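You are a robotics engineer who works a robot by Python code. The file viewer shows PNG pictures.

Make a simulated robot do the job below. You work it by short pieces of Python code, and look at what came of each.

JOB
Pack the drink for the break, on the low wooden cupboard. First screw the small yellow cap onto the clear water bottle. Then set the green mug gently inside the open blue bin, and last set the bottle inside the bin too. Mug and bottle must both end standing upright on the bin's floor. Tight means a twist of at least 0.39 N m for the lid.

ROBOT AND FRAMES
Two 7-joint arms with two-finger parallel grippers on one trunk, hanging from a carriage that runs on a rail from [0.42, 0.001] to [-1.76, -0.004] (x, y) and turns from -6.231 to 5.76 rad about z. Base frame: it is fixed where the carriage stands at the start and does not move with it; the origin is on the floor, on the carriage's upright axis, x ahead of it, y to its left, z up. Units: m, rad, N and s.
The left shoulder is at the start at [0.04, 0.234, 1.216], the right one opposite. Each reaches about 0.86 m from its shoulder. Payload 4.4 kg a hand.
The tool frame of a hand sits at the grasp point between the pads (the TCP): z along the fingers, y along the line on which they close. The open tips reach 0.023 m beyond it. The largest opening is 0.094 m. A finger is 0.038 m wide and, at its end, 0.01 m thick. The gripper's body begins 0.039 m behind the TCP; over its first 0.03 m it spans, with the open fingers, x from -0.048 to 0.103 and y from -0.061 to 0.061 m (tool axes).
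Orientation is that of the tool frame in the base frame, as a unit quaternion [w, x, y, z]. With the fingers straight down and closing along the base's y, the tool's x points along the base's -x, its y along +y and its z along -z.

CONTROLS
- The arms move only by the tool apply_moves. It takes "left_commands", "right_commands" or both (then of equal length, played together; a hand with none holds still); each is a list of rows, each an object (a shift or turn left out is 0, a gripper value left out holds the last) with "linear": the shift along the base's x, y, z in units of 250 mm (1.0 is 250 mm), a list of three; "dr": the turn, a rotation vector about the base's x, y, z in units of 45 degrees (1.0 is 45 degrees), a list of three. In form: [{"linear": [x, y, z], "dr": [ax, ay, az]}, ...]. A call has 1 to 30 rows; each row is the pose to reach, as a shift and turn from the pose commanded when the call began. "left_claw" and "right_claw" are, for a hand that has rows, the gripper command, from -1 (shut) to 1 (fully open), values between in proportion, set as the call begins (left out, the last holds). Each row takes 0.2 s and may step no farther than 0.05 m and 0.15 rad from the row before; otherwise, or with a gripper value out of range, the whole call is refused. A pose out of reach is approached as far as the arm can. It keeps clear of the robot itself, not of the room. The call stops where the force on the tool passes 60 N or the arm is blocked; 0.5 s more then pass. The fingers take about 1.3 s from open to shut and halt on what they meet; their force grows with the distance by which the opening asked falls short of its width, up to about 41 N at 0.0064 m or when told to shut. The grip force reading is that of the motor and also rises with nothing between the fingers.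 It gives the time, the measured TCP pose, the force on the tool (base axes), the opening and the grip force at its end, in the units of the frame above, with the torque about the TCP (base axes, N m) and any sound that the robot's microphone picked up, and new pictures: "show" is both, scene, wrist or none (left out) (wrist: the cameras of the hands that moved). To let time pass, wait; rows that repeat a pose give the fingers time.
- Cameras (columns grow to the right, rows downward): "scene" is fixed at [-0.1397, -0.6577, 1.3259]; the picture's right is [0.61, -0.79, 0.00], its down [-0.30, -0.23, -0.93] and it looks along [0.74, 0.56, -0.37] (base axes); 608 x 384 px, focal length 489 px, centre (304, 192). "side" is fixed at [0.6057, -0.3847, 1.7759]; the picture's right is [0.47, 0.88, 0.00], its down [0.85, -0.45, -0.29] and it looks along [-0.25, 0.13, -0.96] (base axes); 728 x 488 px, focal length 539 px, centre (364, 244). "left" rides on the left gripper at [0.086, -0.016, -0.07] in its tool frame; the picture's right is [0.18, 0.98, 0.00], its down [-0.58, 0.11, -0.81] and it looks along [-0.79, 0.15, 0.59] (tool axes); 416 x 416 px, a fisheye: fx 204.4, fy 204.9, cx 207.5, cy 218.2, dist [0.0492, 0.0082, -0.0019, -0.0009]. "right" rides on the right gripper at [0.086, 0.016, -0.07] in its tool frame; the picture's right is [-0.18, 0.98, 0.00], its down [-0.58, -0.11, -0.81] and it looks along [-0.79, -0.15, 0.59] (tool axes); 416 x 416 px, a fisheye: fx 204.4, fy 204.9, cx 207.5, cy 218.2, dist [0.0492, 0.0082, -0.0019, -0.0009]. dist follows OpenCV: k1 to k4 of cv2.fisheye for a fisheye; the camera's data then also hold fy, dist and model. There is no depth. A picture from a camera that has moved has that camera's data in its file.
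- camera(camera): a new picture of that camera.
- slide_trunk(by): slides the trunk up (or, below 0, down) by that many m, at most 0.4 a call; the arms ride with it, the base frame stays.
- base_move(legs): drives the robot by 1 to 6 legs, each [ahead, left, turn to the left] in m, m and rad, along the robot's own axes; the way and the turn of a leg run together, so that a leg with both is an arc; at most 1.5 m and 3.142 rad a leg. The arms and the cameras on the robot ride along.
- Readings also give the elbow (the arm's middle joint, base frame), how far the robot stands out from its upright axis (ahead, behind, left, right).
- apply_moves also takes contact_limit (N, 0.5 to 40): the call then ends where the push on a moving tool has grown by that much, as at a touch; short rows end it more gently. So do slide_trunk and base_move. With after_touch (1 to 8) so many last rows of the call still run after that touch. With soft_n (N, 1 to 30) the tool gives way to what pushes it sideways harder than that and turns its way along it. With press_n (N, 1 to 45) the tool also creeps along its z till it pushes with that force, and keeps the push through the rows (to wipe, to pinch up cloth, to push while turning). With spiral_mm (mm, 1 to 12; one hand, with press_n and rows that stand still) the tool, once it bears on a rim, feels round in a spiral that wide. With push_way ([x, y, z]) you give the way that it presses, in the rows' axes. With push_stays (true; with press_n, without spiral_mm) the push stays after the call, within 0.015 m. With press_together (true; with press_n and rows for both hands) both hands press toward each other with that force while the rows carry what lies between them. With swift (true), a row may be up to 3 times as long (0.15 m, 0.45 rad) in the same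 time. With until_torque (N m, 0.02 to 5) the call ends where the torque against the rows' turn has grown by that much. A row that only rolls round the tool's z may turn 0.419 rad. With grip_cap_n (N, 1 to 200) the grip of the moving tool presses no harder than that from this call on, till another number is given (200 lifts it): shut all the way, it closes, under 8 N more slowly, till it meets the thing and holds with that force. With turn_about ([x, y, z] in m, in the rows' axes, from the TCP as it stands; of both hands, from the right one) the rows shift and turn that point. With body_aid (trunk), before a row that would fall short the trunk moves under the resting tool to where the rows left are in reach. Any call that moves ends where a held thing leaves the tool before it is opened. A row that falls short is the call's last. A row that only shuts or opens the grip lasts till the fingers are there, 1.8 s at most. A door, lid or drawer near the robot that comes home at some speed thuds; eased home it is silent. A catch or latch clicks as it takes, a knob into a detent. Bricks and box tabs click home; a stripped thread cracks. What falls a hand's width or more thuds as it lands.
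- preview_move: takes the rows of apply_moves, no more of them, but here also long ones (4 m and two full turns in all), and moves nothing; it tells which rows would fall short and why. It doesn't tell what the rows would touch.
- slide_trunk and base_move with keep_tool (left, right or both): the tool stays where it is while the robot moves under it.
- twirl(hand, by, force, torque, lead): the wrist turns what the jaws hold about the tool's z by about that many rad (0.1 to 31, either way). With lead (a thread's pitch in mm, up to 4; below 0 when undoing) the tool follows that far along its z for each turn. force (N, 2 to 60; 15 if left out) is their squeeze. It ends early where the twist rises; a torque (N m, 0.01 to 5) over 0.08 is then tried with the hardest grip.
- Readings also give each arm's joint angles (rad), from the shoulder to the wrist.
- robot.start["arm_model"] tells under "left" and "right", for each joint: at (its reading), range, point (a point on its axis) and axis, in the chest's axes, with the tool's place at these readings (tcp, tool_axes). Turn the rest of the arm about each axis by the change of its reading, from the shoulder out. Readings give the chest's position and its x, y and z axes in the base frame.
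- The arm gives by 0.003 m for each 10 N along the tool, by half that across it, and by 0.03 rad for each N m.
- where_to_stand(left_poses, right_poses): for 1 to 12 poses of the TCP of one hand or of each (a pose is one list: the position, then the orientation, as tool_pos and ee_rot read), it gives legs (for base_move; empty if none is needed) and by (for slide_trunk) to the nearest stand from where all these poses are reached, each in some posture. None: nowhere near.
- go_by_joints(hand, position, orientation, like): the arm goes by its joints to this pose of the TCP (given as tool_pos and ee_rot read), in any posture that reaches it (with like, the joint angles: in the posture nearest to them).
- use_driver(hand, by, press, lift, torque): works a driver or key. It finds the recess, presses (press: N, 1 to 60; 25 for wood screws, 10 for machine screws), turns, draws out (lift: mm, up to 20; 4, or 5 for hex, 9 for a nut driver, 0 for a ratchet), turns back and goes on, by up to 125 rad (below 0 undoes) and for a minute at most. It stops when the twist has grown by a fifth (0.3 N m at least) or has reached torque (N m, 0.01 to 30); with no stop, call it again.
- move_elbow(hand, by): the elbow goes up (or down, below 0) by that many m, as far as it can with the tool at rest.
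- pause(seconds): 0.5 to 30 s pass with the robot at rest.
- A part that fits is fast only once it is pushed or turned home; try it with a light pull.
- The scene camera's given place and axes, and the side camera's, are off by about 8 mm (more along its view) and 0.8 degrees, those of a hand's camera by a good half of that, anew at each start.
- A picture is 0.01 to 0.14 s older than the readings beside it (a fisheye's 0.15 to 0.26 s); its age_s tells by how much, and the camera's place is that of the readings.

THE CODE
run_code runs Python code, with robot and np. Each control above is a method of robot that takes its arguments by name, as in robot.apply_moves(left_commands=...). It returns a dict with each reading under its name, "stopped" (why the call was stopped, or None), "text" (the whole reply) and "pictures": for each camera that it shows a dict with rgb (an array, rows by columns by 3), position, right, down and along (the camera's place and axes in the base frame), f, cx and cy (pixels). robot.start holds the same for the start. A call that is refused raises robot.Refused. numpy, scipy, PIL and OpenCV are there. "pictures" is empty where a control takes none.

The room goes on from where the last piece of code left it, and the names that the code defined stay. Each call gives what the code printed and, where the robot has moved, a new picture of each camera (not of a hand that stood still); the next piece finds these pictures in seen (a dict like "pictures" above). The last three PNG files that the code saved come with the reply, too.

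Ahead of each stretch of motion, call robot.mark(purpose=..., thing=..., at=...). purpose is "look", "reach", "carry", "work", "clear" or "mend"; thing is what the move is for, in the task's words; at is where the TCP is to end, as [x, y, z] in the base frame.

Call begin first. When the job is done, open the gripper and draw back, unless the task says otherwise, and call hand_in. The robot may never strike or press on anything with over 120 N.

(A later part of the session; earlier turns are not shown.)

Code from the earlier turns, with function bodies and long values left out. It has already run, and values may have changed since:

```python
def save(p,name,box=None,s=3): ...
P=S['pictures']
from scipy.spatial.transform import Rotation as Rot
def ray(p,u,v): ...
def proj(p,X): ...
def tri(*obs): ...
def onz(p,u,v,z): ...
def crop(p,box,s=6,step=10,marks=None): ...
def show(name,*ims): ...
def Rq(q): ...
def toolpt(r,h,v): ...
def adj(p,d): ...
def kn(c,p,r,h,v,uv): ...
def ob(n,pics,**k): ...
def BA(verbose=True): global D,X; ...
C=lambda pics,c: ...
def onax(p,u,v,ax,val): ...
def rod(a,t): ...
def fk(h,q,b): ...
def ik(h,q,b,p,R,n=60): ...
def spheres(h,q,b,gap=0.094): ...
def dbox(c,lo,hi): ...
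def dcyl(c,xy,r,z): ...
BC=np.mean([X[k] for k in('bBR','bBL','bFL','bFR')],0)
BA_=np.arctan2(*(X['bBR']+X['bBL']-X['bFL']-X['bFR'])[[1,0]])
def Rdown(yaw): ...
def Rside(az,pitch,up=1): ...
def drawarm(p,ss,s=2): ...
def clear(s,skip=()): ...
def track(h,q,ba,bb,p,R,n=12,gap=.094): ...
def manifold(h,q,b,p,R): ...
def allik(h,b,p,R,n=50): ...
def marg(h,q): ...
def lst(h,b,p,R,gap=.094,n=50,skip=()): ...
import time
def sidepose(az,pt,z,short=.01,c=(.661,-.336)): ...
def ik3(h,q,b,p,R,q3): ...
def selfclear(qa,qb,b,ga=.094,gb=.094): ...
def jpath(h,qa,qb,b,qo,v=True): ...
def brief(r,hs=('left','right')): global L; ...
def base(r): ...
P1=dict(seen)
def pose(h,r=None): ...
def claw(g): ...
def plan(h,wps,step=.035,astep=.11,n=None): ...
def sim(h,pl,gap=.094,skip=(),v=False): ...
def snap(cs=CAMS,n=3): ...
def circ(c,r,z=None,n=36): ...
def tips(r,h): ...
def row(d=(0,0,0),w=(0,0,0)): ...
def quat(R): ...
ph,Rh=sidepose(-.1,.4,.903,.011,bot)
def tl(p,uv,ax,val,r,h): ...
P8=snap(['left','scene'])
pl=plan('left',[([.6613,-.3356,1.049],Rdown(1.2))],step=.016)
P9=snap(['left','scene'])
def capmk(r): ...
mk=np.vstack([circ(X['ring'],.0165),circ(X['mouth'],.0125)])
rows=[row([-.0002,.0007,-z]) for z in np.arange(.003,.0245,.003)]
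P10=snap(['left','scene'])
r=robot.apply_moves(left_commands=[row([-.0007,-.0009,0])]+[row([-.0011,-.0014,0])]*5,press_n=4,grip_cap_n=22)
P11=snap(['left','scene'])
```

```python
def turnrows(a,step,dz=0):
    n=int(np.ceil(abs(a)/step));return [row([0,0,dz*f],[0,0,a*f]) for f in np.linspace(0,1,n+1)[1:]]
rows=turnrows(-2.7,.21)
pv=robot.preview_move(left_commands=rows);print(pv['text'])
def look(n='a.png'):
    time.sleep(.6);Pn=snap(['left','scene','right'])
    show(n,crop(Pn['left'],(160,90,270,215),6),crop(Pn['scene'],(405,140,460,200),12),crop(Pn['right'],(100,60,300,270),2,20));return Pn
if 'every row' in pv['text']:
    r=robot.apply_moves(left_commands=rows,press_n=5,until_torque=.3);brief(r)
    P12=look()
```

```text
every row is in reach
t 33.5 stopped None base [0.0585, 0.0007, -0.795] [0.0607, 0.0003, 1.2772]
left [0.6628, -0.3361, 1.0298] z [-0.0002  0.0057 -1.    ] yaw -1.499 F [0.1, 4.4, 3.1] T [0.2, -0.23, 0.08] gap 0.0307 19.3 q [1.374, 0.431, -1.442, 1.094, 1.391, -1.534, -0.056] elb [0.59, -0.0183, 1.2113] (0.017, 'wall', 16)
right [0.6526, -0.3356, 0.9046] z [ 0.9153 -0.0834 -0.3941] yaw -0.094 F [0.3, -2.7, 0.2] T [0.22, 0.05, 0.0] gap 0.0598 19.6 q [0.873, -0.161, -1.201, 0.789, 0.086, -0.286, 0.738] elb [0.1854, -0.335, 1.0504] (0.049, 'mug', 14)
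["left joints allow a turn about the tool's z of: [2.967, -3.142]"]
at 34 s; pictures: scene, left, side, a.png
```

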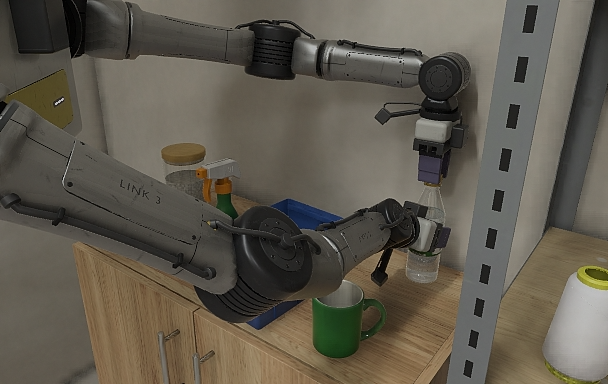

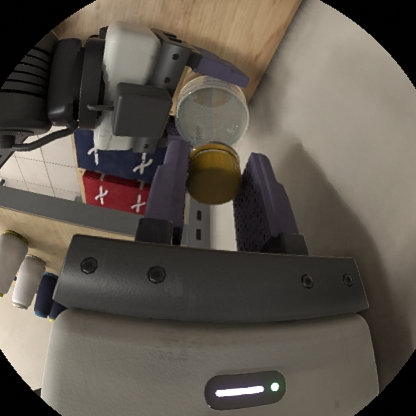

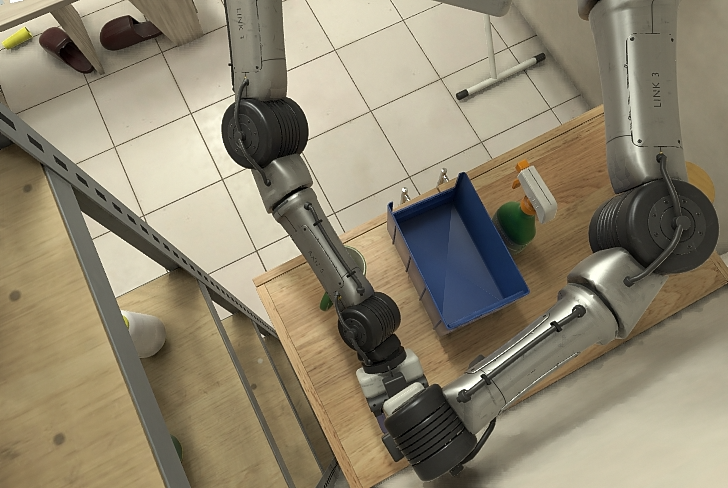

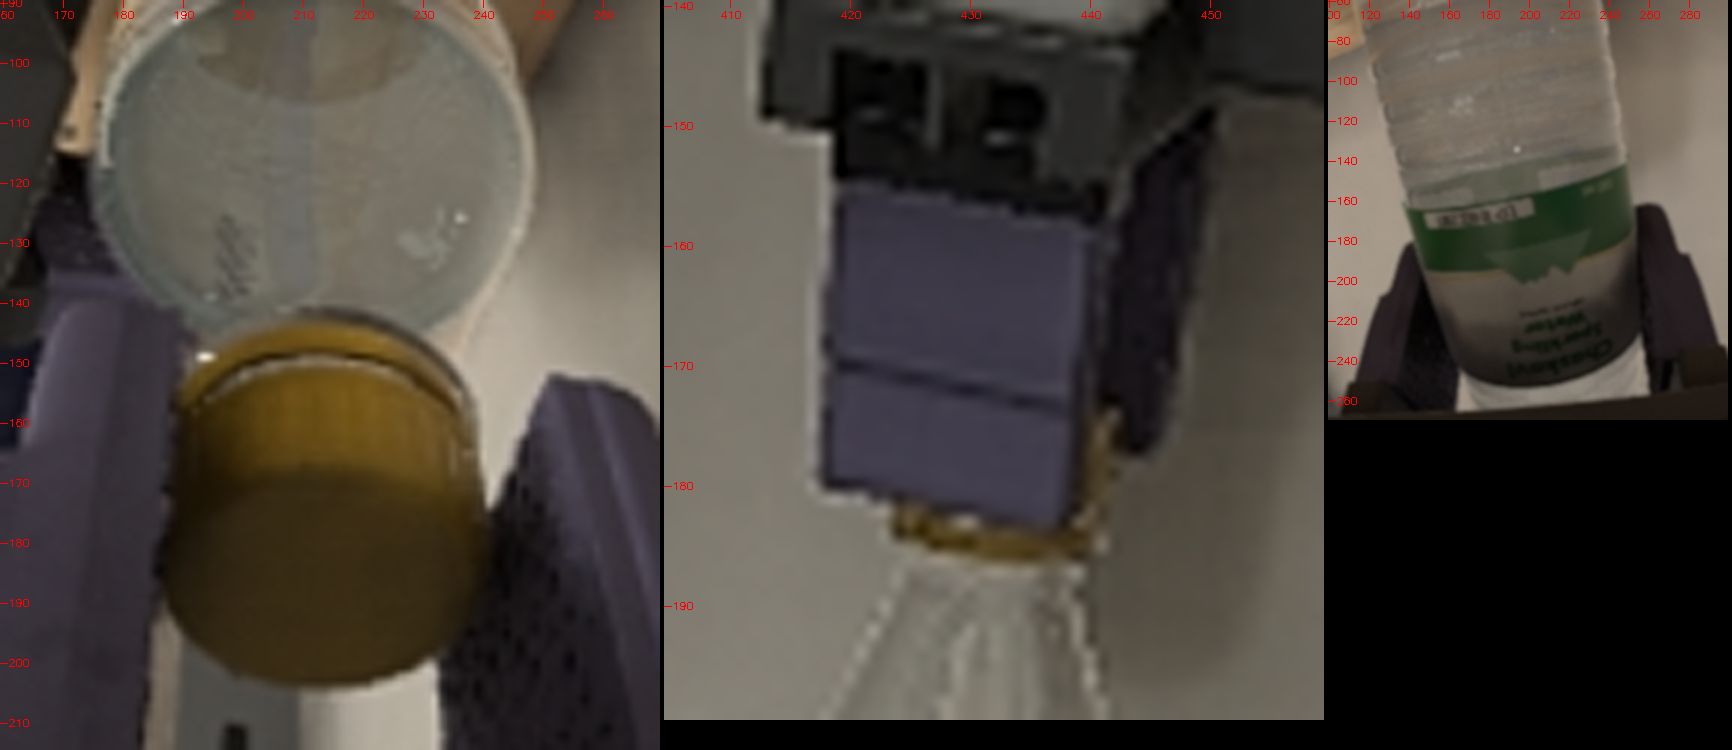

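```python
def regrip(a,grip):
    r=robot.apply_moves(left_commands=[row()],left_claw=claw(.041));brief(r,['left'])
    assert r['left_finger_gap']>.037
    r=robot.apply_moves(left_commands=turnrows(a,.39));brief(r,['left'])
    assert not r['stopped']
    r=robot.apply_moves(left_commands=[row()],left_claw=-1,grip_cap_n=grip);brief(r)
    assert r['left_finger_gap']<.033
    return r
r=regrip(2.7,30)
r=robot.apply_moves(left_commands=turnrows(-2.7,.15,-.001),until_torque=.25);brief(r)
P13=look()
```

```text
t 35.1 stopped None base [0.0585, 0.0007, -0.795] [0.0604, 0.0002, 1.2772]
left [0.6629, -0.3359, 1.03] z [ 0.0026  0.0057 -1.    ] yaw -1.504 F [-0.2, 0.8, -0.1] T [0.02, 0.01, 0.02] gap 0.0408 0.0 q [1.374, 0.431, -1.442, 1.094, 1.389, -1.534, -0.061] elb [0.59, -0.0183, 1.2113] (0.017, 'wall', 16)
["left joints allow a turn about the tool's z of: [2.967, -3.142]"]
t 37.0 stopped None base [0.0585, 0.0007, -0.795] [0.0608, 0.0003, 1.2757]
left [0.6609, -0.3371, 1.027] z [ 0.0011 -0.0016 -1.    ] yaw 1.208 F [-0.2, 0.7, 1.4] T [-0.02, 0.0, -0.01] gap 0.0408 0.1 q [1.292, 0.415, -1.276, 1.096, 1.262, -1.606, 2.632] elb [0.5824, -0.0162, 1.1852] (0.018, 'wall', 16)
["left joints allow a turn about the tool's z of: [5.585, -0.349]"]
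t 38.6 stopped None base [0.0585, 0.0007, -0.795] [0.0606, 0.0003, 1.2757]
left [0.6604, -0.3371, 1.0268] z [ 0.0011 -0.0017 -1.    ] yaw 1.199 F [0.0, 0.1, 0.3] T [0.02, 0.01, 0.01] gap 0.0304 24.6 q [1.292, 0.415, -1.276, 1.096, 1.262, -1.606, 2.623] elb [0.5824, -0.0162, 1.1852] (0.018, 'wall', 16)
right [0.6522, -0.3354, 0.9043] z [ 0.9171 -0.0835 -0.3897] yaw -0.091 F [0.6, 0.1, 0.8] T [0.04, 0.05, 0.0] gap 0.0597 19.3 q [0.871, -0.161, -1.201, 0.792, 0.079, -0.29, 0.737] elb [0.1889, -0.3324, 1.0479] (0.047, 'mug', 14)
["left joints allow a turn about the tool's z of: [5.585, -0.349]"]
t 41.9 stopped stopped in row 15 (left hand): the torque grew by the amount asked; the commanded pose is now the measured one base [0.0585, 0.0007, -0.795] [0.0601, 0.0003, 1.2749]
left [0.6603, -0.3365, 1.0266] z [-0.002   0.0069 -1.    ] yaw -0.62 F [-0.1, 1.5, 0.5] T [0.13, 0.04, -0.36] gap 0.0304 24.9 q [1.351, 0.426, -1.403, 1.093, 1.358, -1.548, 0.822] elb [0.5908, -0.0186, 1.2059] (0.018, 'wall', 16)
right [0.6521, -0.3355, 0.9043] z [ 0.9167 -0.0802 -0.3914] yaw -0.089 F [-0.9, -0.5, -0.3] T [0.02, 0.01, 0.29] gap 0.0597 19.2 q [0.874, -0.159, -1.204, 0.791, 0.089, -0.284, 0.735] elb [0.1878, -0.3359, 1.0491] (0.047, 'mug', 14)
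["left joints allow a turn about the tool's z of: [3.84, -2.269]", 'stopped in row 15 (left hand): the torque grew by the amount asked; the commanded pose is now the measured one']
at 42 s; pictures: scene, left, side, a.png
```

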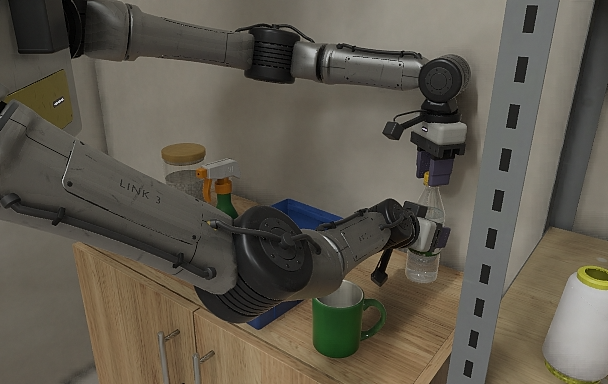

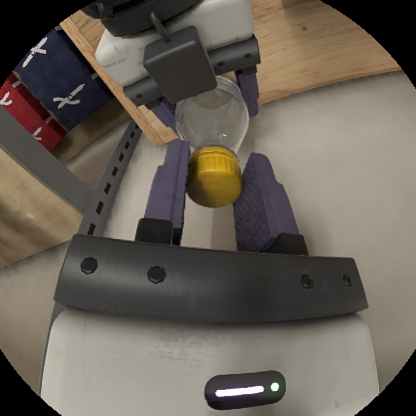

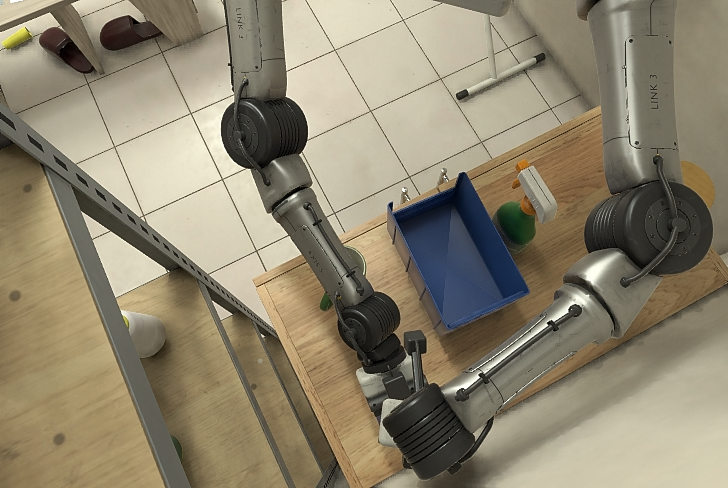

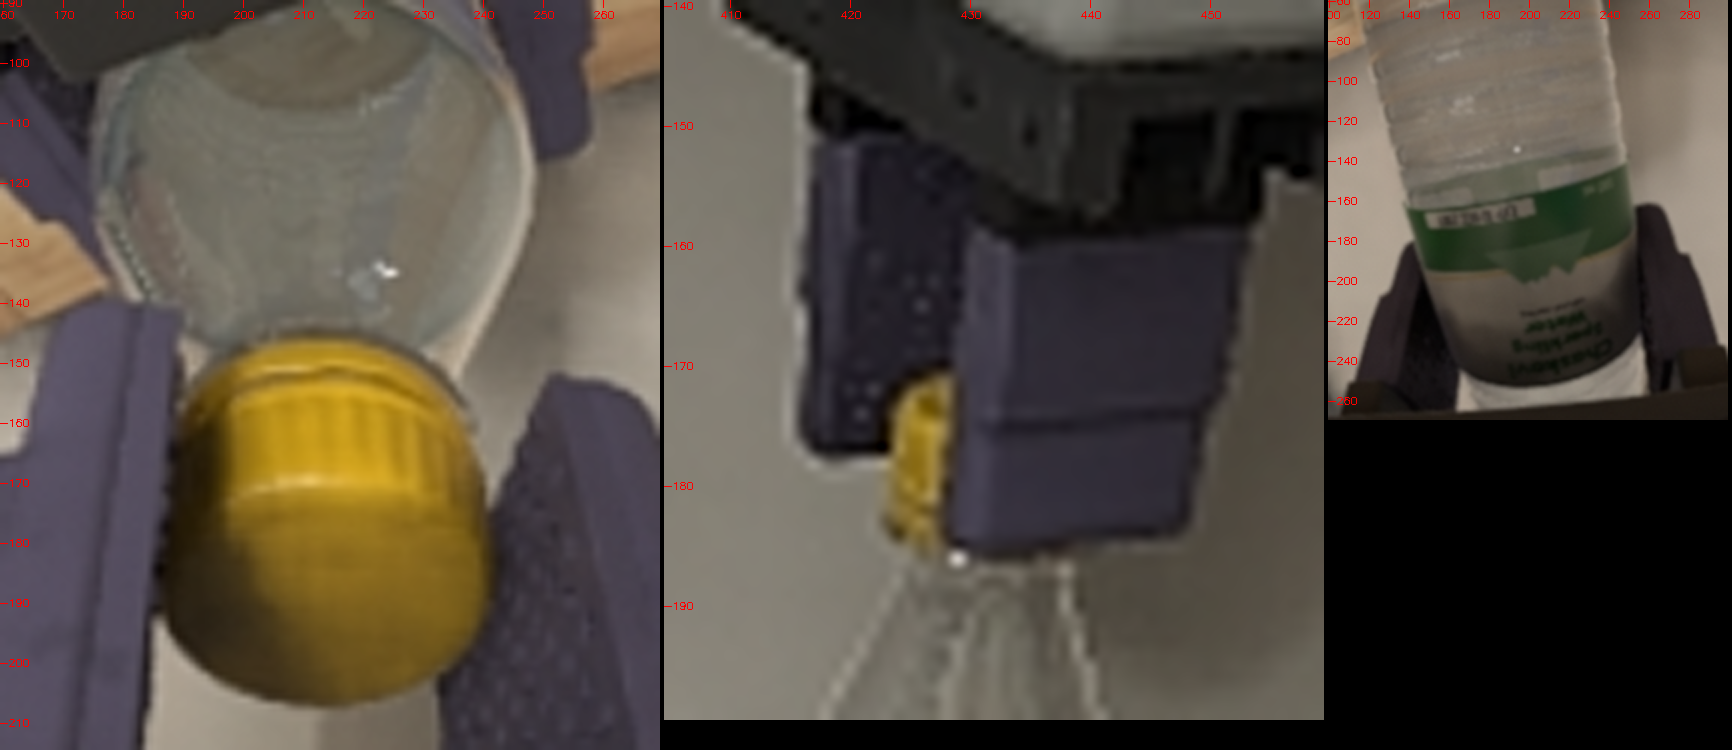

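```python
r=robot.apply_moves(left_commands=turnrows(-.08,.02),grip_cap_n=200,until_torque=1.1);brief(r)
```

```text
t 42.9 stopped None base [0.0585, 0.0007, -0.795] [0.06, 0.0002, 1.2749]
left [0.6602, -0.3369, 1.0266] z [ 0.0013  0.0038 -1.    ] yaw -0.673 F [0.7, -0.9, 0.2] T [0.02, -0.02, 0.4] gap 0.0303 40.1 q [1.351, 0.426, -1.405, 1.094, 1.356, -1.548, 0.768] elb [0.5908, -0.0186, 1.2059] (0.019, 'wall', 16)
right [0.6522, -0.3359, 0.9043] z [ 0.9146 -0.1011 -0.3915] yaw -0.112 F [-0.2, 2.0, 0.4] T [-0.02, -0.04, -0.4] gap 0.0597 19.5 q [0.857, -0.169, -1.168, 0.791, 0.038, -0.304, 0.749] elb [0.1887, -0.3305, 1.0483] (0.045, 'mug', 14)
["left joints allow a turn about the tool's z of: [3.665, -2.269]"]
at 43 s; pictures: scene, left, side
```

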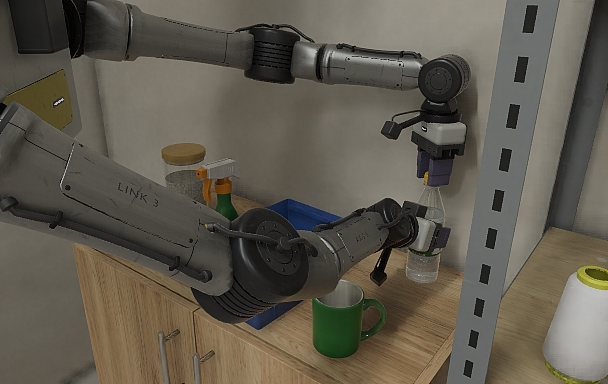

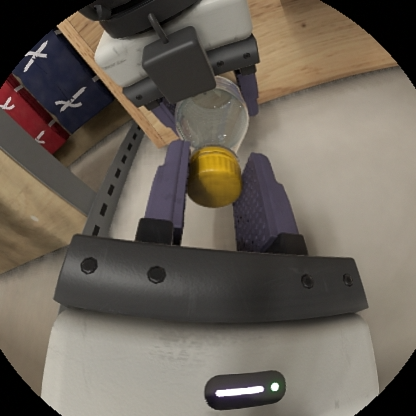

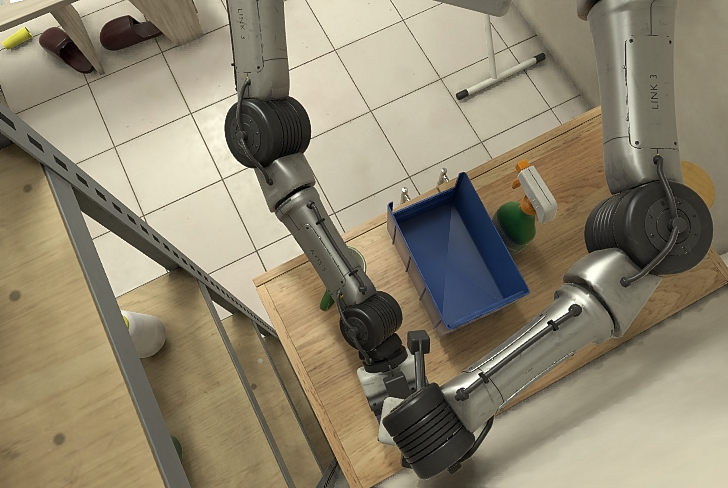

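```python
r=robot.apply_moves(left_commands=turnrows(-.06,.02),until_torque=.4);brief(r)
```

```text
t 43.7 stopped None base [0.0585, 0.0007, -0.795] [0.0601, 0.0002, 1.275]
left [0.6604, -0.3365, 1.0266] z [ 0.0026  0.0012 -1.    ] yaw -0.73 F [1.5, -1.6, 1.7] T [0.02, -0.01, 0.48] gap 0.0303 40.0 q [1.349, 0.429, -1.405, 1.096, 1.356, -1.545, 0.712] elb [0.5915, -0.0173, 1.2] (0.018, 'wall', 16)
right [0.6523, -0.3358, 0.9043] z [ 0.9138 -0.1028 -0.393 ] yaw -0.113 F [-0.9, 1.4, 0.2] T [-0.1, -0.01, -0.47] gap 0.0597 19.6 q [0.857, -0.169, -1.166, 0.791, 0.037, -0.307, 0.749] elb [0.1887, -0.3305, 1.0483] (0.046, 'mug', 14)
["left joints allow a turn about the tool's z of: [3.665, -2.269]"]
at 44 s; pictures: scene, left, side
```

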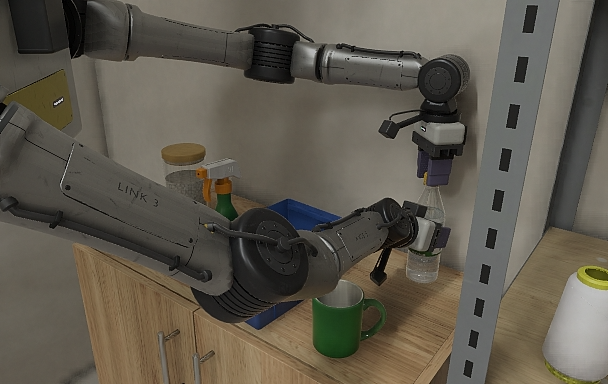

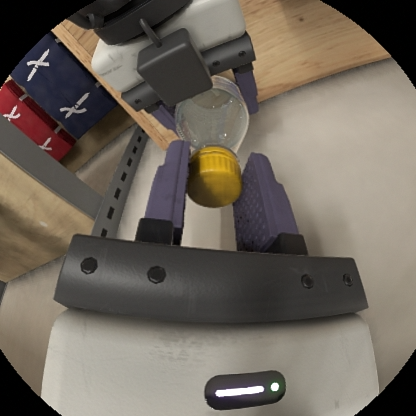

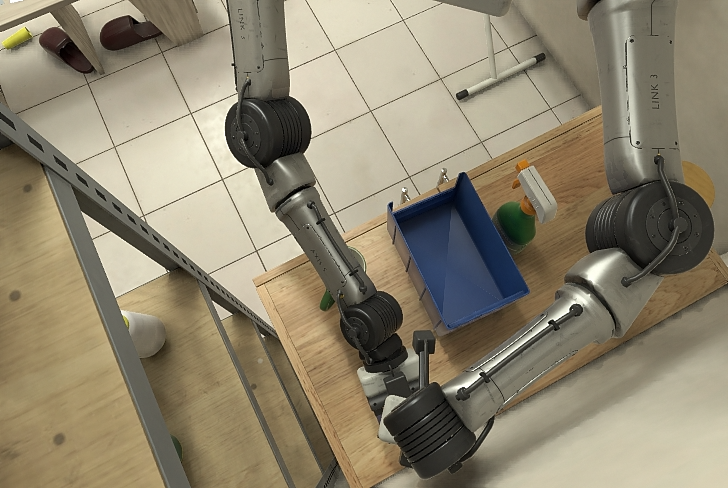

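```python
r=robot.apply_moves(left_commands=turnrows(-.06,.02),until_torque=.4);brief(r)
P14=look()
```

```text
t 44.4 stopped None base [0.0585, 0.0007, -0.795] [0.0601, 0.0002, 1.2749]
left [0.6605, -0.3366, 1.0265] z [ 0.0026  0.0011 -1.    ] yaw -0.784 F [1.7, -3.5, -0.6] T [-0.03, 0.0, 0.61] gap 0.0303 40.6 q [1.349, 0.428, -1.405, 1.096, 1.358, -1.545, 0.658] elb [0.591, -0.0157, 1.2028] (0.019, 'wall', 16)
right [0.652, -0.3368, 0.9049] z [ 0.9136 -0.1045 -0.3929] yaw -0.114 F [-1.2, 3.2, -0.5] T [-0.1, 0.03, -0.57] gap 0.0597 19.2 q [0.855, -0.171, -1.164, 0.791, 0.031, -0.311, 0.749] elb [0.1877, -0.328, 1.0493] (0.045, 'mug', 14)
["left joints allow a turn about the tool's z of: [3.491, -2.443]"]
at 44 s; pictures: scene, left, side, a.png
```

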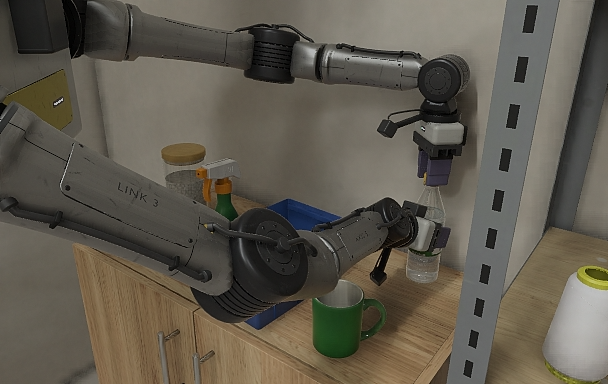

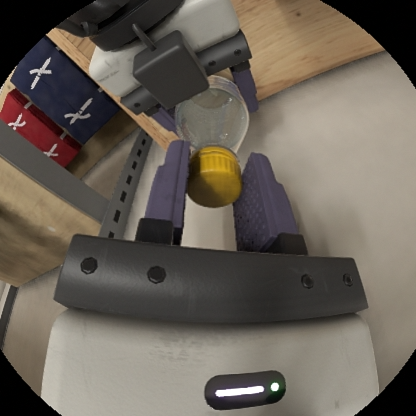

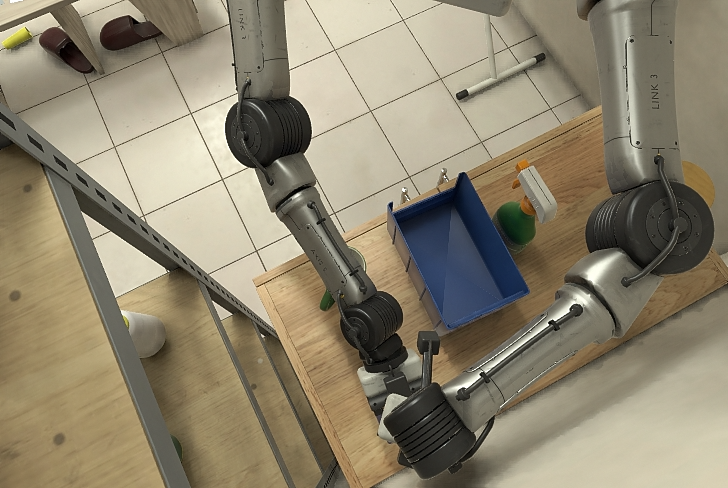

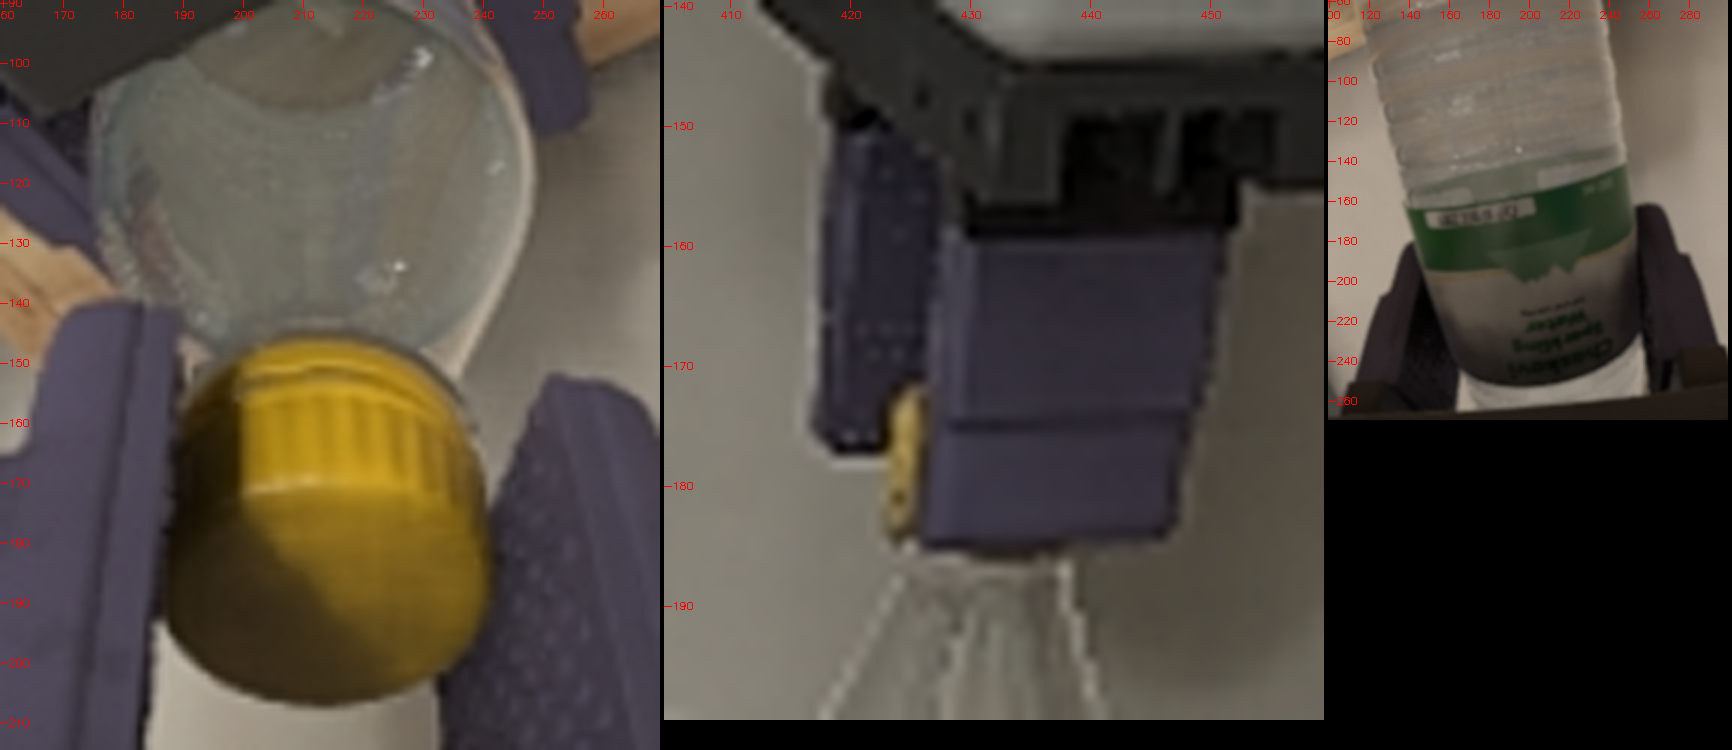

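```python
np.set_printoptions(precision=3)
robot.mark(purpose='clear',thing='small yellow cap',at=list(L['left_tool_pos']))
r=robot.apply_moves(left_commands=[row()],left_claw=claw(.05));brief(r)
robot.mark(purpose='clear',thing='clear water bottle',at=list(L['right_tool_pos']))
r=robot.apply_moves(right_commands=[row()],right_claw=1);brief(r)
mug=np.array([.392,-.3155])
pl=plan('right',[([.62,-.334,.917],None),([.60,-.333,.955],Rside(-.1,.42,-1)),([.555,-.333,1.008],Rside(-.12,.5,-1)),([.45,-.325,1.0],Rside(-.6,1.15,-1)),([*mug,.95],Rdown(-1.05))],step=.028);qs=sim('right',pl,v=True)
b=base(L);qL=np.array(L['left_joint angles']);print([selfclear(qL,q,b,.05) for q in qs]);print([fk('right',q,b)[2][3] for q in qs[::3]])
print(robot.preview_move(right_commands=pl[0])['text'])
```

```text
t 45.3 stopped None base [0.0585, 0.0007, -0.795] [0.0601, -0.0, 1.2749]
left [0.6602, -0.3367, 1.0264] z [ 0.003  0.001 -1.   ] yaw -0.807 F [-0.1, -0.6, 0.2] T [0.0, 0.0, 0.04] gap 0.0503 0.0 q [1.349, 0.429, -1.407, 1.098, 1.356, -1.545, 0.637] elb [0.591, -0.0157, 1.2028] (0.019, 'wall', 16)
right [0.6518, -0.3367, 0.9049] z [ 0.915 -0.087 -0.394] yaw -0.096 F [0.1, 0.5, 0.5] T [0.04, 0.05, 0.0] gap 0.0596 19.2 q [0.869, -0.162, -1.194, 0.791, 0.073, -0.295, 0.74] elb [0.1863, -0.3346, 1.047] (0.046, 'mug', 14)
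["left joints allow a turn about the tool's z of: [3.491, -2.443]"]
t 46.3 stopped None base [0.0585, 0.0007, -0.795] [0.06, 0.0001, 1.2749]
left [0.6601, -0.3364, 1.0263] z [ 0.003  0.001 -1.   ] yaw -0.81 F [0.0, -0.3, 0.6] T [-0.02, -0.01, 0.02] gap 0.0503 0.0 q [1.349, 0.429, -1.405, 1.1, 1.356, -1.545, 0.637] elb [0.591, -0.0157, 1.2028] (0.02, 'wall', 16)
right [0.6517, -0.3368, 0.9048] z [ 0.915 -0.09  -0.394] yaw -0.099 F [0.3, 0.2, -0.8] T [0.02, -0.03, 0.01] gap 0.0936 0.1 q [0.869, -0.162, -1.192, 0.791, 0.072, -0.295, 0.74] elb [0.1863, -0.3346, 1.047] (0.047, 'mug', 14)
["right joints allow a turn about the tool's z of: [1.396, -5.585]"]
   [ 0.636 -0.335  0.908] [ 0.84  -0.108 -1.191  0.921  0.062 -0.361  0.741] (0.031, 'cup', 20)
   [ 0.621 -0.334  0.916] [ 0.819 -0.054 -1.189  1.043  0.059 -0.424  0.742] (0.039, 'cup', 20)
   [ 0.611 -0.333  0.931] [ 0.822 -0.01  -1.196  1.147  0.083 -0.495  0.739] (0.048, 'mug', 20)
   [ 0.601 -0.333  0.953] [ 0.838  0.031 -1.201  1.253  0.119 -0.575  0.733] (0.038, 'mug', 20)
   [ 0.587 -0.333  0.976] [ 0.859  0.078 -1.206  1.372  0.169 -0.681  0.727] (0.03, 'mug', 20)
   [ 0.569 -0.333  1.   ] [ 0.879  0.125 -1.203  1.492  0.218 -0.792  0.725] (0.038, 'mug', 20)
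   [ 0.552 -0.333  1.008] [ 0.883  0.157 -1.2    1.574  0.249 -0.886  0.733] (0.046, 'mug', 20)
   [ 0.536 -0.333  1.008] [ 0.882  0.165 -1.19   1.628  0.282 -1.028  0.767] (0.056, 'mug', 20)
   [ 0.519 -0.332  1.007] [ 0.881  0.168 -1.179  1.672  0.316 -1.168  0.804] (0.067, 'mug', 20)
   [ 0.504 -0.331  1.006] [ 0.881  0.166 -1.167  1.705  0.354 -1.302  0.844] (0.074, 'bin', 20)
   [ 0.489 -0.329  1.005] [ 0.88   0.16  -1.154  1.728  0.393 -1.43   0.885] (0.077, 'bin', 20)
   [ 0.474 -0.328  1.003] [ 0.879  0.151 -1.139  1.74   0.434 -1.549  0.928] (0.081, 'bin', 20)
   [ 0.461 -0.326  1.002] [ 0.877  0.139 -1.123  1.744  0.476 -1.659  0.971] (0.081, 'bin', 27)
   [ 0.448 -0.325  1.   ] [ 0.87   0.128 -1.103  1.742  0.516 -1.755  1.016] (0.079, 'mug', 33)
   [ 0.437 -0.323  0.996] [ 0.848  0.122 -1.072  1.744  0.548 -1.818  1.076] (0.074, 'mug', 33)
   [ 0.427 -0.322  0.989] [ 0.822  0.117 -1.044  1.74   0.576 -1.869  1.132] (0.067, 'mug', 33)
   [ 0.417 -0.32   0.981] [ 0.796  0.113 -1.017  1.733  0.6   -1.909  1.184] (0.06, 'mug', 33)
   [ 0.409 -0.319  0.973] [ 0.769  0.109 -0.993  1.722  0.621 -1.939  1.231] (0.052, 'mug', 33)
   [ 0.402 -0.318  0.964] [ 0.744  0.105 -0.97   1.71   0.639 -1.963  1.273] (0.045, 'mug', 33)
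   [ 0.397 -0.317  0.957] [ 0.722  0.102 -0.95   1.698  0.654 -1.981  1.309] (0.039, 'mug', 33)
   [ 0.392 -0.316  0.95 ] [ 0.703  0.098 -0.933  1.687  0.667 -1.994  1.338] (0.034, 'mug', 27)
right 21 rows; worst (0.03, 'mug', 20) err 0.0002 end q [ 0.703  0.098 -0.933  1.687  0.667 -1.994  1.338]
[0.037, 0.045, 0.049, 0.046, 0.037, 0.041, 0.048, 0.054, 0.059, 0.065, 0.072, 0.078, 0.084, 0.09, 0.096, 0.103, 0.109, 0.114, 0.114, 0.114, 0.114]
[array([ 0.168, -0.346,  1.037]), array([ 0.134, -0.385,  1.032]), array([ 0.107, -0.425,  1.046]), array([ 0.104, -0.428,  1.046]), array([ 0.111, -0.421,  1.045]), array([ 0.109, -0.408,  1.031]), array([ 0.098, -0.393,  1.011])]
every row is in reach
at 46 s; pictures: scene, right, left, side
```

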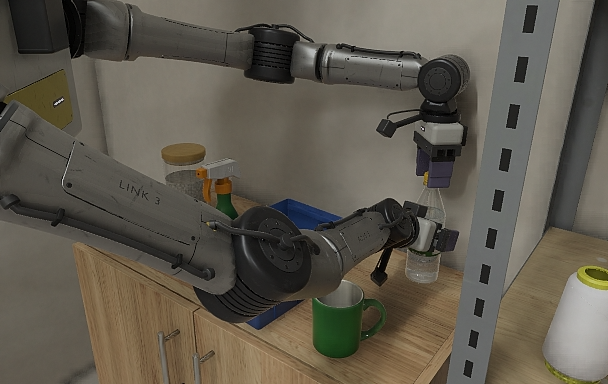

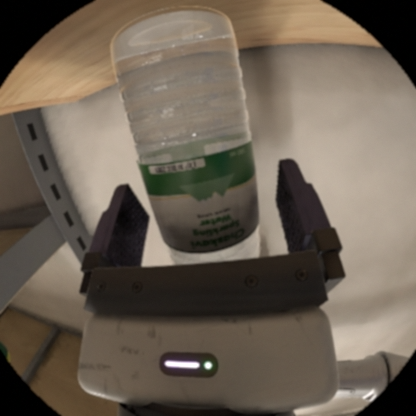

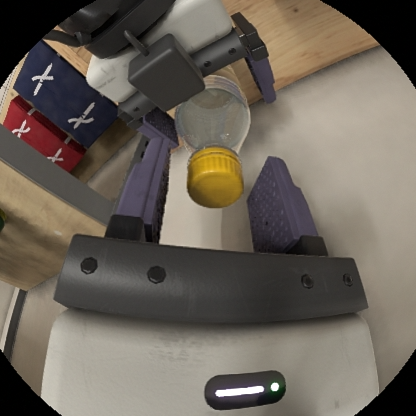

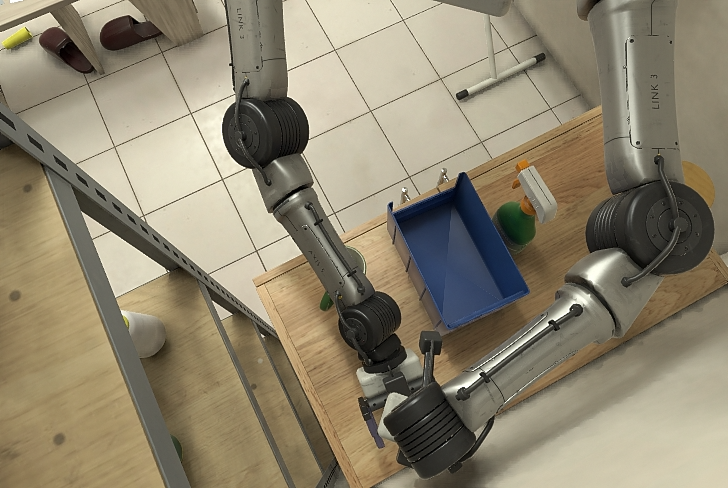

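```python
def binpt(a,bb,z): return np.r_[BC[:2]+(rod([0,0,1],BA_)@[a,bb,0])[:2],z]
mb=binpt(-.054,.002,0)[:2];print(mb)
def longrows(h,wps):
    p0,R0=pose(h);return [row(np.array(p)-p0,Rot.from_matrix(R@R0.T).as_rotvec()) for p,R in wps]
route=[([.62,-.334,.917],Rh),([.60,-.333,.955],Rside(-.1,.42,-1)),([.555,-.333,1.008],Rside(-.12,.5,-1)),([.45,-.325,1.0],Rside(-.6,1.15,-1)),([*mug,.95],Rdown(-1.05)),([*mug,.89],Rdown(-1.05)),([.392,-.305,1.04],Rdown(-1.05)),([*mb,1.04],Rdown(-.8)),([*mb,.895],Rdown(-.8))]
print(robot.preview_move(right_commands=longrows('right',route))['text'])
q=np.array(L['right_joint angles'])
for p,R in route:
    q,e,w=track('right',q,b,b,p,R);print(np.array(p),q,e,w,fk('right',q,b)[2][3],selfclear(qL,q,b,.05))
rim=np.array([binpt(a,s*.0735,.925) for a in np.linspace(-.116,.116,20) for s in(1,-1)]+[binpt(s*.116,a,.925) for a in np.linspace(-.0735,.0735,14) for s in(1,-1)])
fl=np.array([binpt(a,s*.066,.803) for a in np.linspace(-.108,.108,20) for s in(1,-1)]+[binpt(s*.108,a,.803) for a in np.linspace(-.066,.066,14) for s in(1,-1)])
mk=np.vstack([rim,fl])
show('a.png',crop(C(P,'side'),(380,160,565,345),4,marks=mk),crop(C(P1,'left'),(250,0,390,130),4,marks=mk),crop(C(P,'left'),(95,0,225,140),4,marks=mk))
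```

```text
[ 0.402 -0.129]
every row is in reach
[ 0.62  -0.334  0.917] [ 0.814 -0.051 -1.184  1.052  0.047 -0.427  0.744] 0.0 (0.04, 'mug', 16) [ 0.15  -0.358  1.027] 0.046
[ 0.6   -0.333  0.955] [ 0.839  0.035 -1.2    1.263  0.122 -0.582  0.731] 0.0 (0.043, 'mug', 16) [ 0.133 -0.386  1.032] 0.045
[ 0.555 -0.333  1.008] [ 0.882  0.154 -1.2    1.562  0.243 -0.857  0.724] 0.0 (0.079, 'mug', 16) [ 0.108 -0.424  1.046] 0.047
[ 0.45  -0.325  1.   ] [ 0.871  0.127 -1.105  1.741  0.509 -1.746  1.005] 0.0 (0.103, 'shelf', 10) [ 0.114 -0.418  1.044] 0.089
[ 0.392 -0.316  0.95 ] [ 0.701  0.097 -0.931  1.687  0.664 -1.996  1.336] 0.0 (0.116, 'shelf', 10) [ 0.092 -0.383  1.   ] 0.114
[ 0.392 -0.316  0.89 ] [ 0.645  0.111 -0.978  1.592  0.608 -1.854  1.292] 0.0 (0.102, 'mug', 14) [ 0.077 -0.375  0.986] 0.121
[ 0.392 -0.305  1.04 ] [ 0.982  0.157 -1.082  1.783  1.025 -2.007  1.61 ] 0.0 (0.093, 'shelf', 10) [ 0.122 -0.443  1.079] 0.106
[ 0.402 -0.129  1.04 ] [ 0.983 -0.149 -1.283  1.78   1.025 -2.006  1.723] 0.0 (0.098, 'shelf', 9) [ 0.198 -0.354  1.079] 0.066
[ 0.402 -0.129  0.895] [ 0.834 -0.084 -1.473  1.608  0.833 -1.724  1.6  ] 0.0 (0.051, 'spray', 16) [ 0.159 -0.346  1.028] 0.13
at 46 s; pictures: scene, side, a.png
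```

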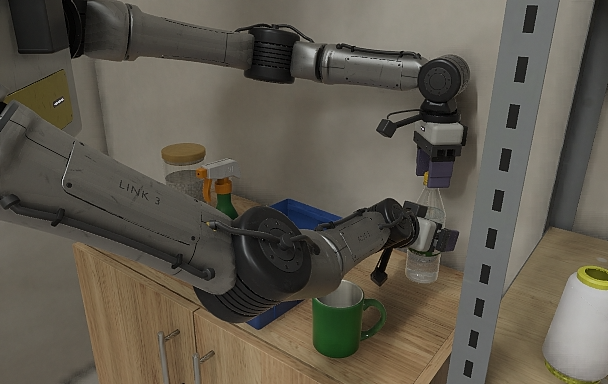

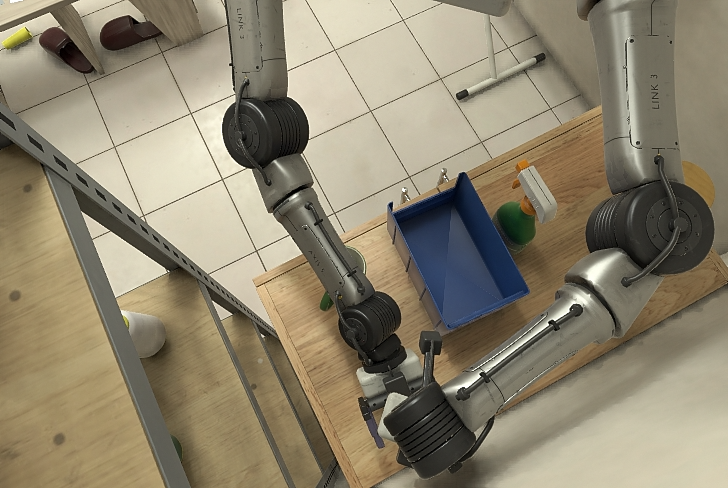

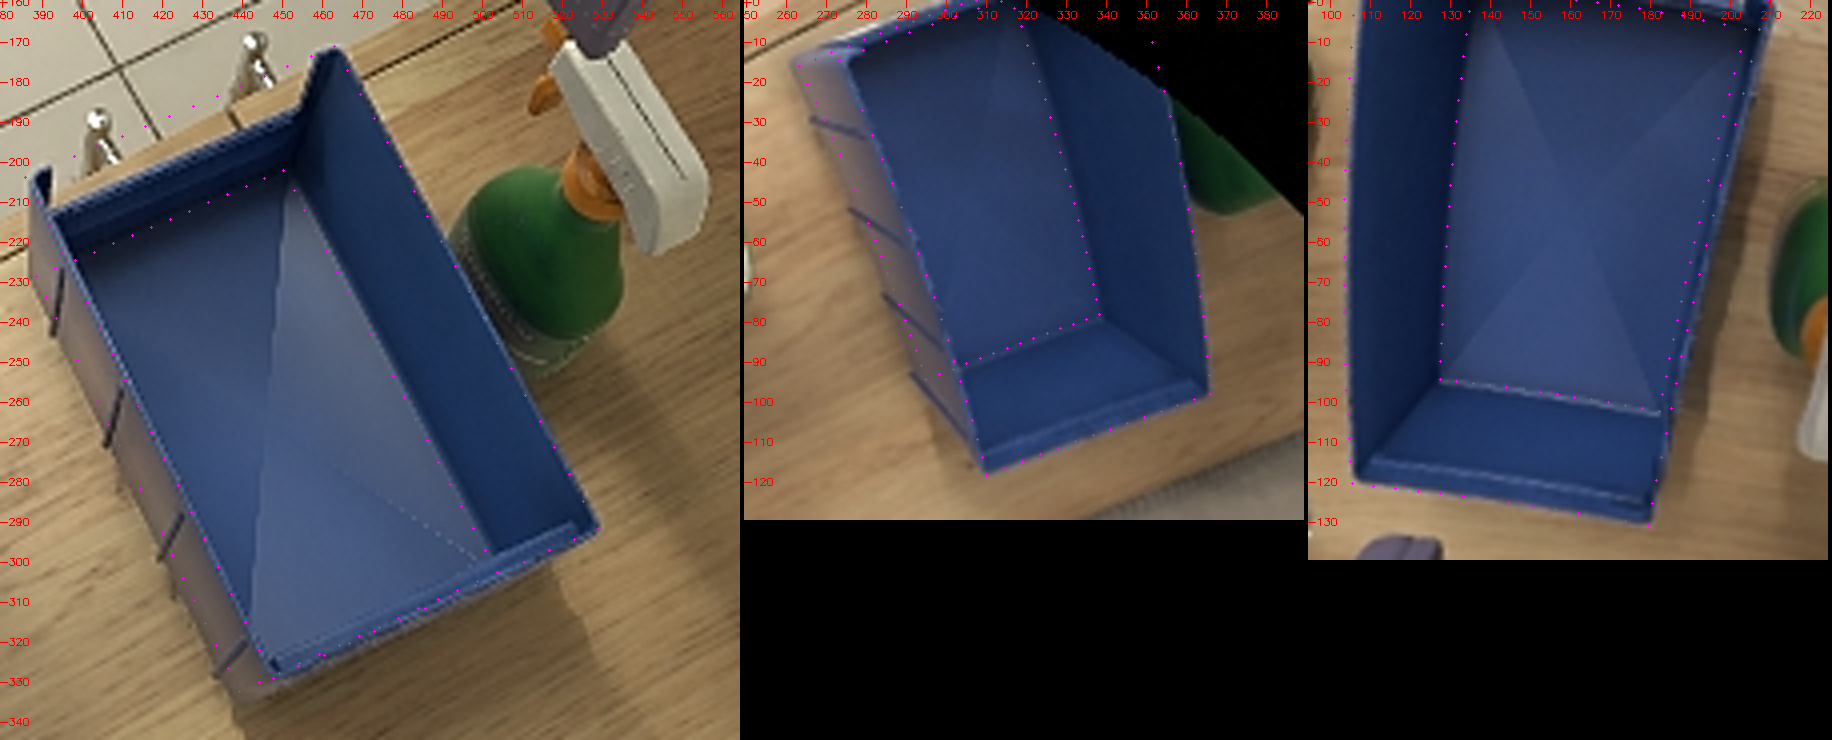

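```python
robot.mark(purpose='reach',thing='green mug',at=[*mug,.892])
pl=plan('right',[([.62,-.334,.917],None),([.602,-.333,.957],Rside(-.1,.42,-1)),([.555,-.333,1.01],Rside(-.12,.5,-1)),([.45,-.325,.995],Rside(-.6,1.15,-1)),([*mug,.938],Rdown(-1.05))],step=.028);qs=sim('right',pl)
r=robot.apply_moves(right_commands=pl[0]);brief(r,['right'])
time.sleep(.8)
P15=snap(['right','side','scene']);S15=L
mk=np.vstack([circ([*mug,.894],.0402),tips(L,'right')])
show('a.png',crop(C(P15,'right'),(90,50,330,280),4,marks=mk),crop(C(P15,'side'),(290,215,390,320),6,marks=mk))
```

```text
right 21 rows; worst (0.023, 'mug', 27) err 0.0 end q [ 0.693  0.104 -0.945  1.671  0.658 -1.965  1.331]
t 50.9 stopped None base [0.0585, 0.0007, -0.795] [0.0599, -0.0, 1.2753]
right [0.3924, -0.3155, 0.9394] z [ 0.  0. -1.] yaw -1.052 F [0.2, -0.2, 0.6] T [0.03, -0.02, 0.01] gap 0.0936 0.2 q [0.827, 0.19, -1.129, 1.676, 0.841, -1.84, 1.473] elb [0.0911, -0.4267, 1.0326] (0.109, 'shelf', 11)
["right joints allow a turn about the tool's z of: [1.745, -4.712]"]
at 51 s; pictures: scene, right, side, a.png
```

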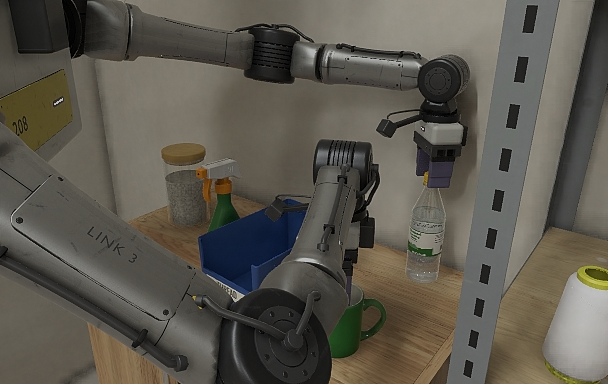

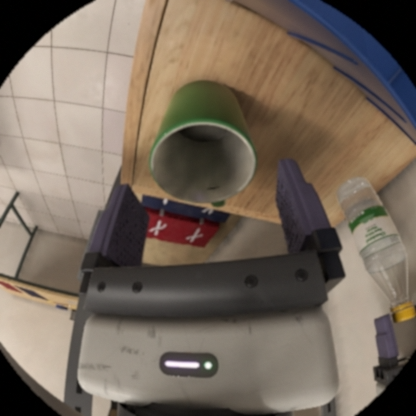

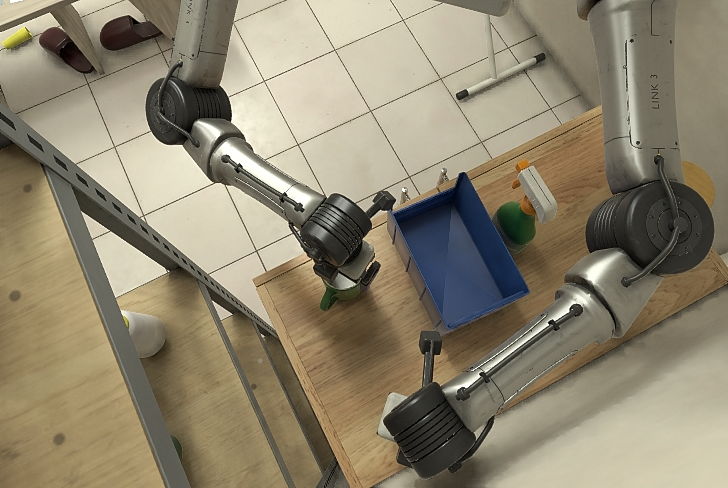

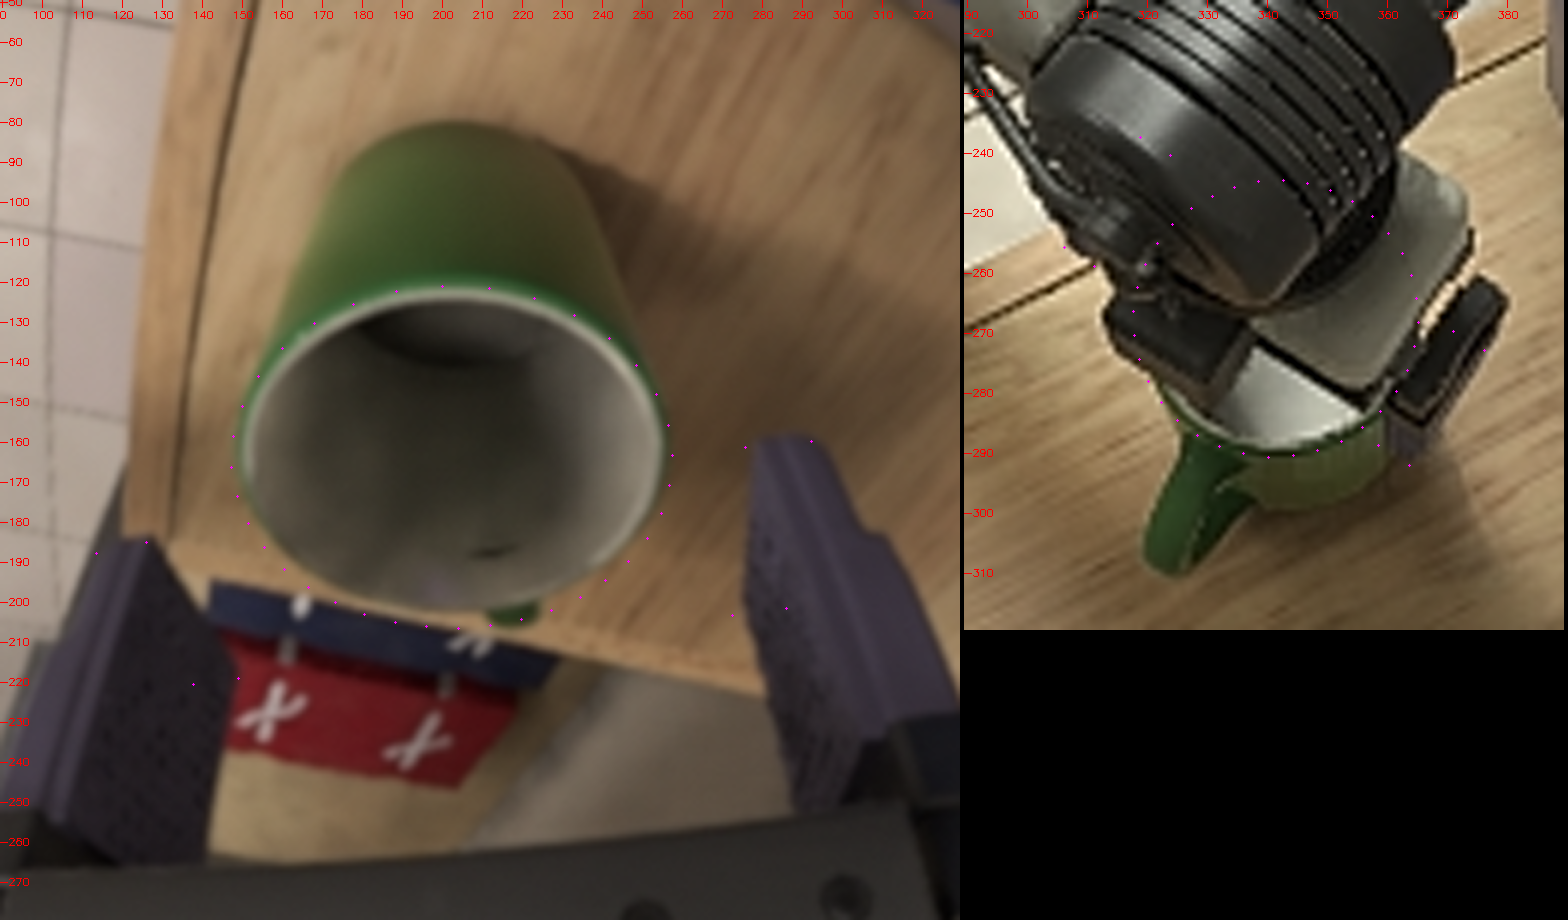

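```python
pl=plan('right',[([.3914,-.3152,.892],None)],step=.012)
r=robot.apply_moves(right_commands=pl[0]);brief(r,['right'])
if not r['stopped'] and np.linalg.norm(r['right_force'])<2.5:
    r=robot.apply_moves(right_commands=[row()],right_claw=-1,grip_cap_n=25);brief(r,['right'])
```

```text
t 52.3 stopped None base [0.0585, 0.0007, -0.795] [0.06, 0.0002, 1.275]
right [0.391, -0.3153, 0.8908] z [ 0.002 -0.001 -1.   ] yaw -1.049 F [0.6, 0.2, -0.1] T [0.02, 0.0, 0.03] gap 0.0936 0.1 q [0.819, 0.208, -1.223, 1.599, 0.833, -1.705, 1.464] elb [0.0854, -0.4226, 1.0304] (0.104, 'mug', 16)
["right joints allow a turn about the tool's z of: [2.094, -4.712]"]
t 53.5 stopped None base [0.0585, 0.0007, -0.795] [0.0601, 0.0001, 1.275]
right [0.3912, -0.3153, 0.8908] z [ 0.001 -0.003 -1.   ] yaw -1.049 F [-0.2, 0.1, 0.5] T [0.01, 0.0, -0.02] gap 0.0787 24.1 q [0.819, 0.206, -1.223, 1.599, 0.833, -1.705, 1.464] elb [0.0856, -0.4269, 1.0297] (0.104, 'mug', 16)
["right joints allow a turn about the tool's z of: [2.094, -4.712]"]
at 54 s; pictures: scene, right, side
```

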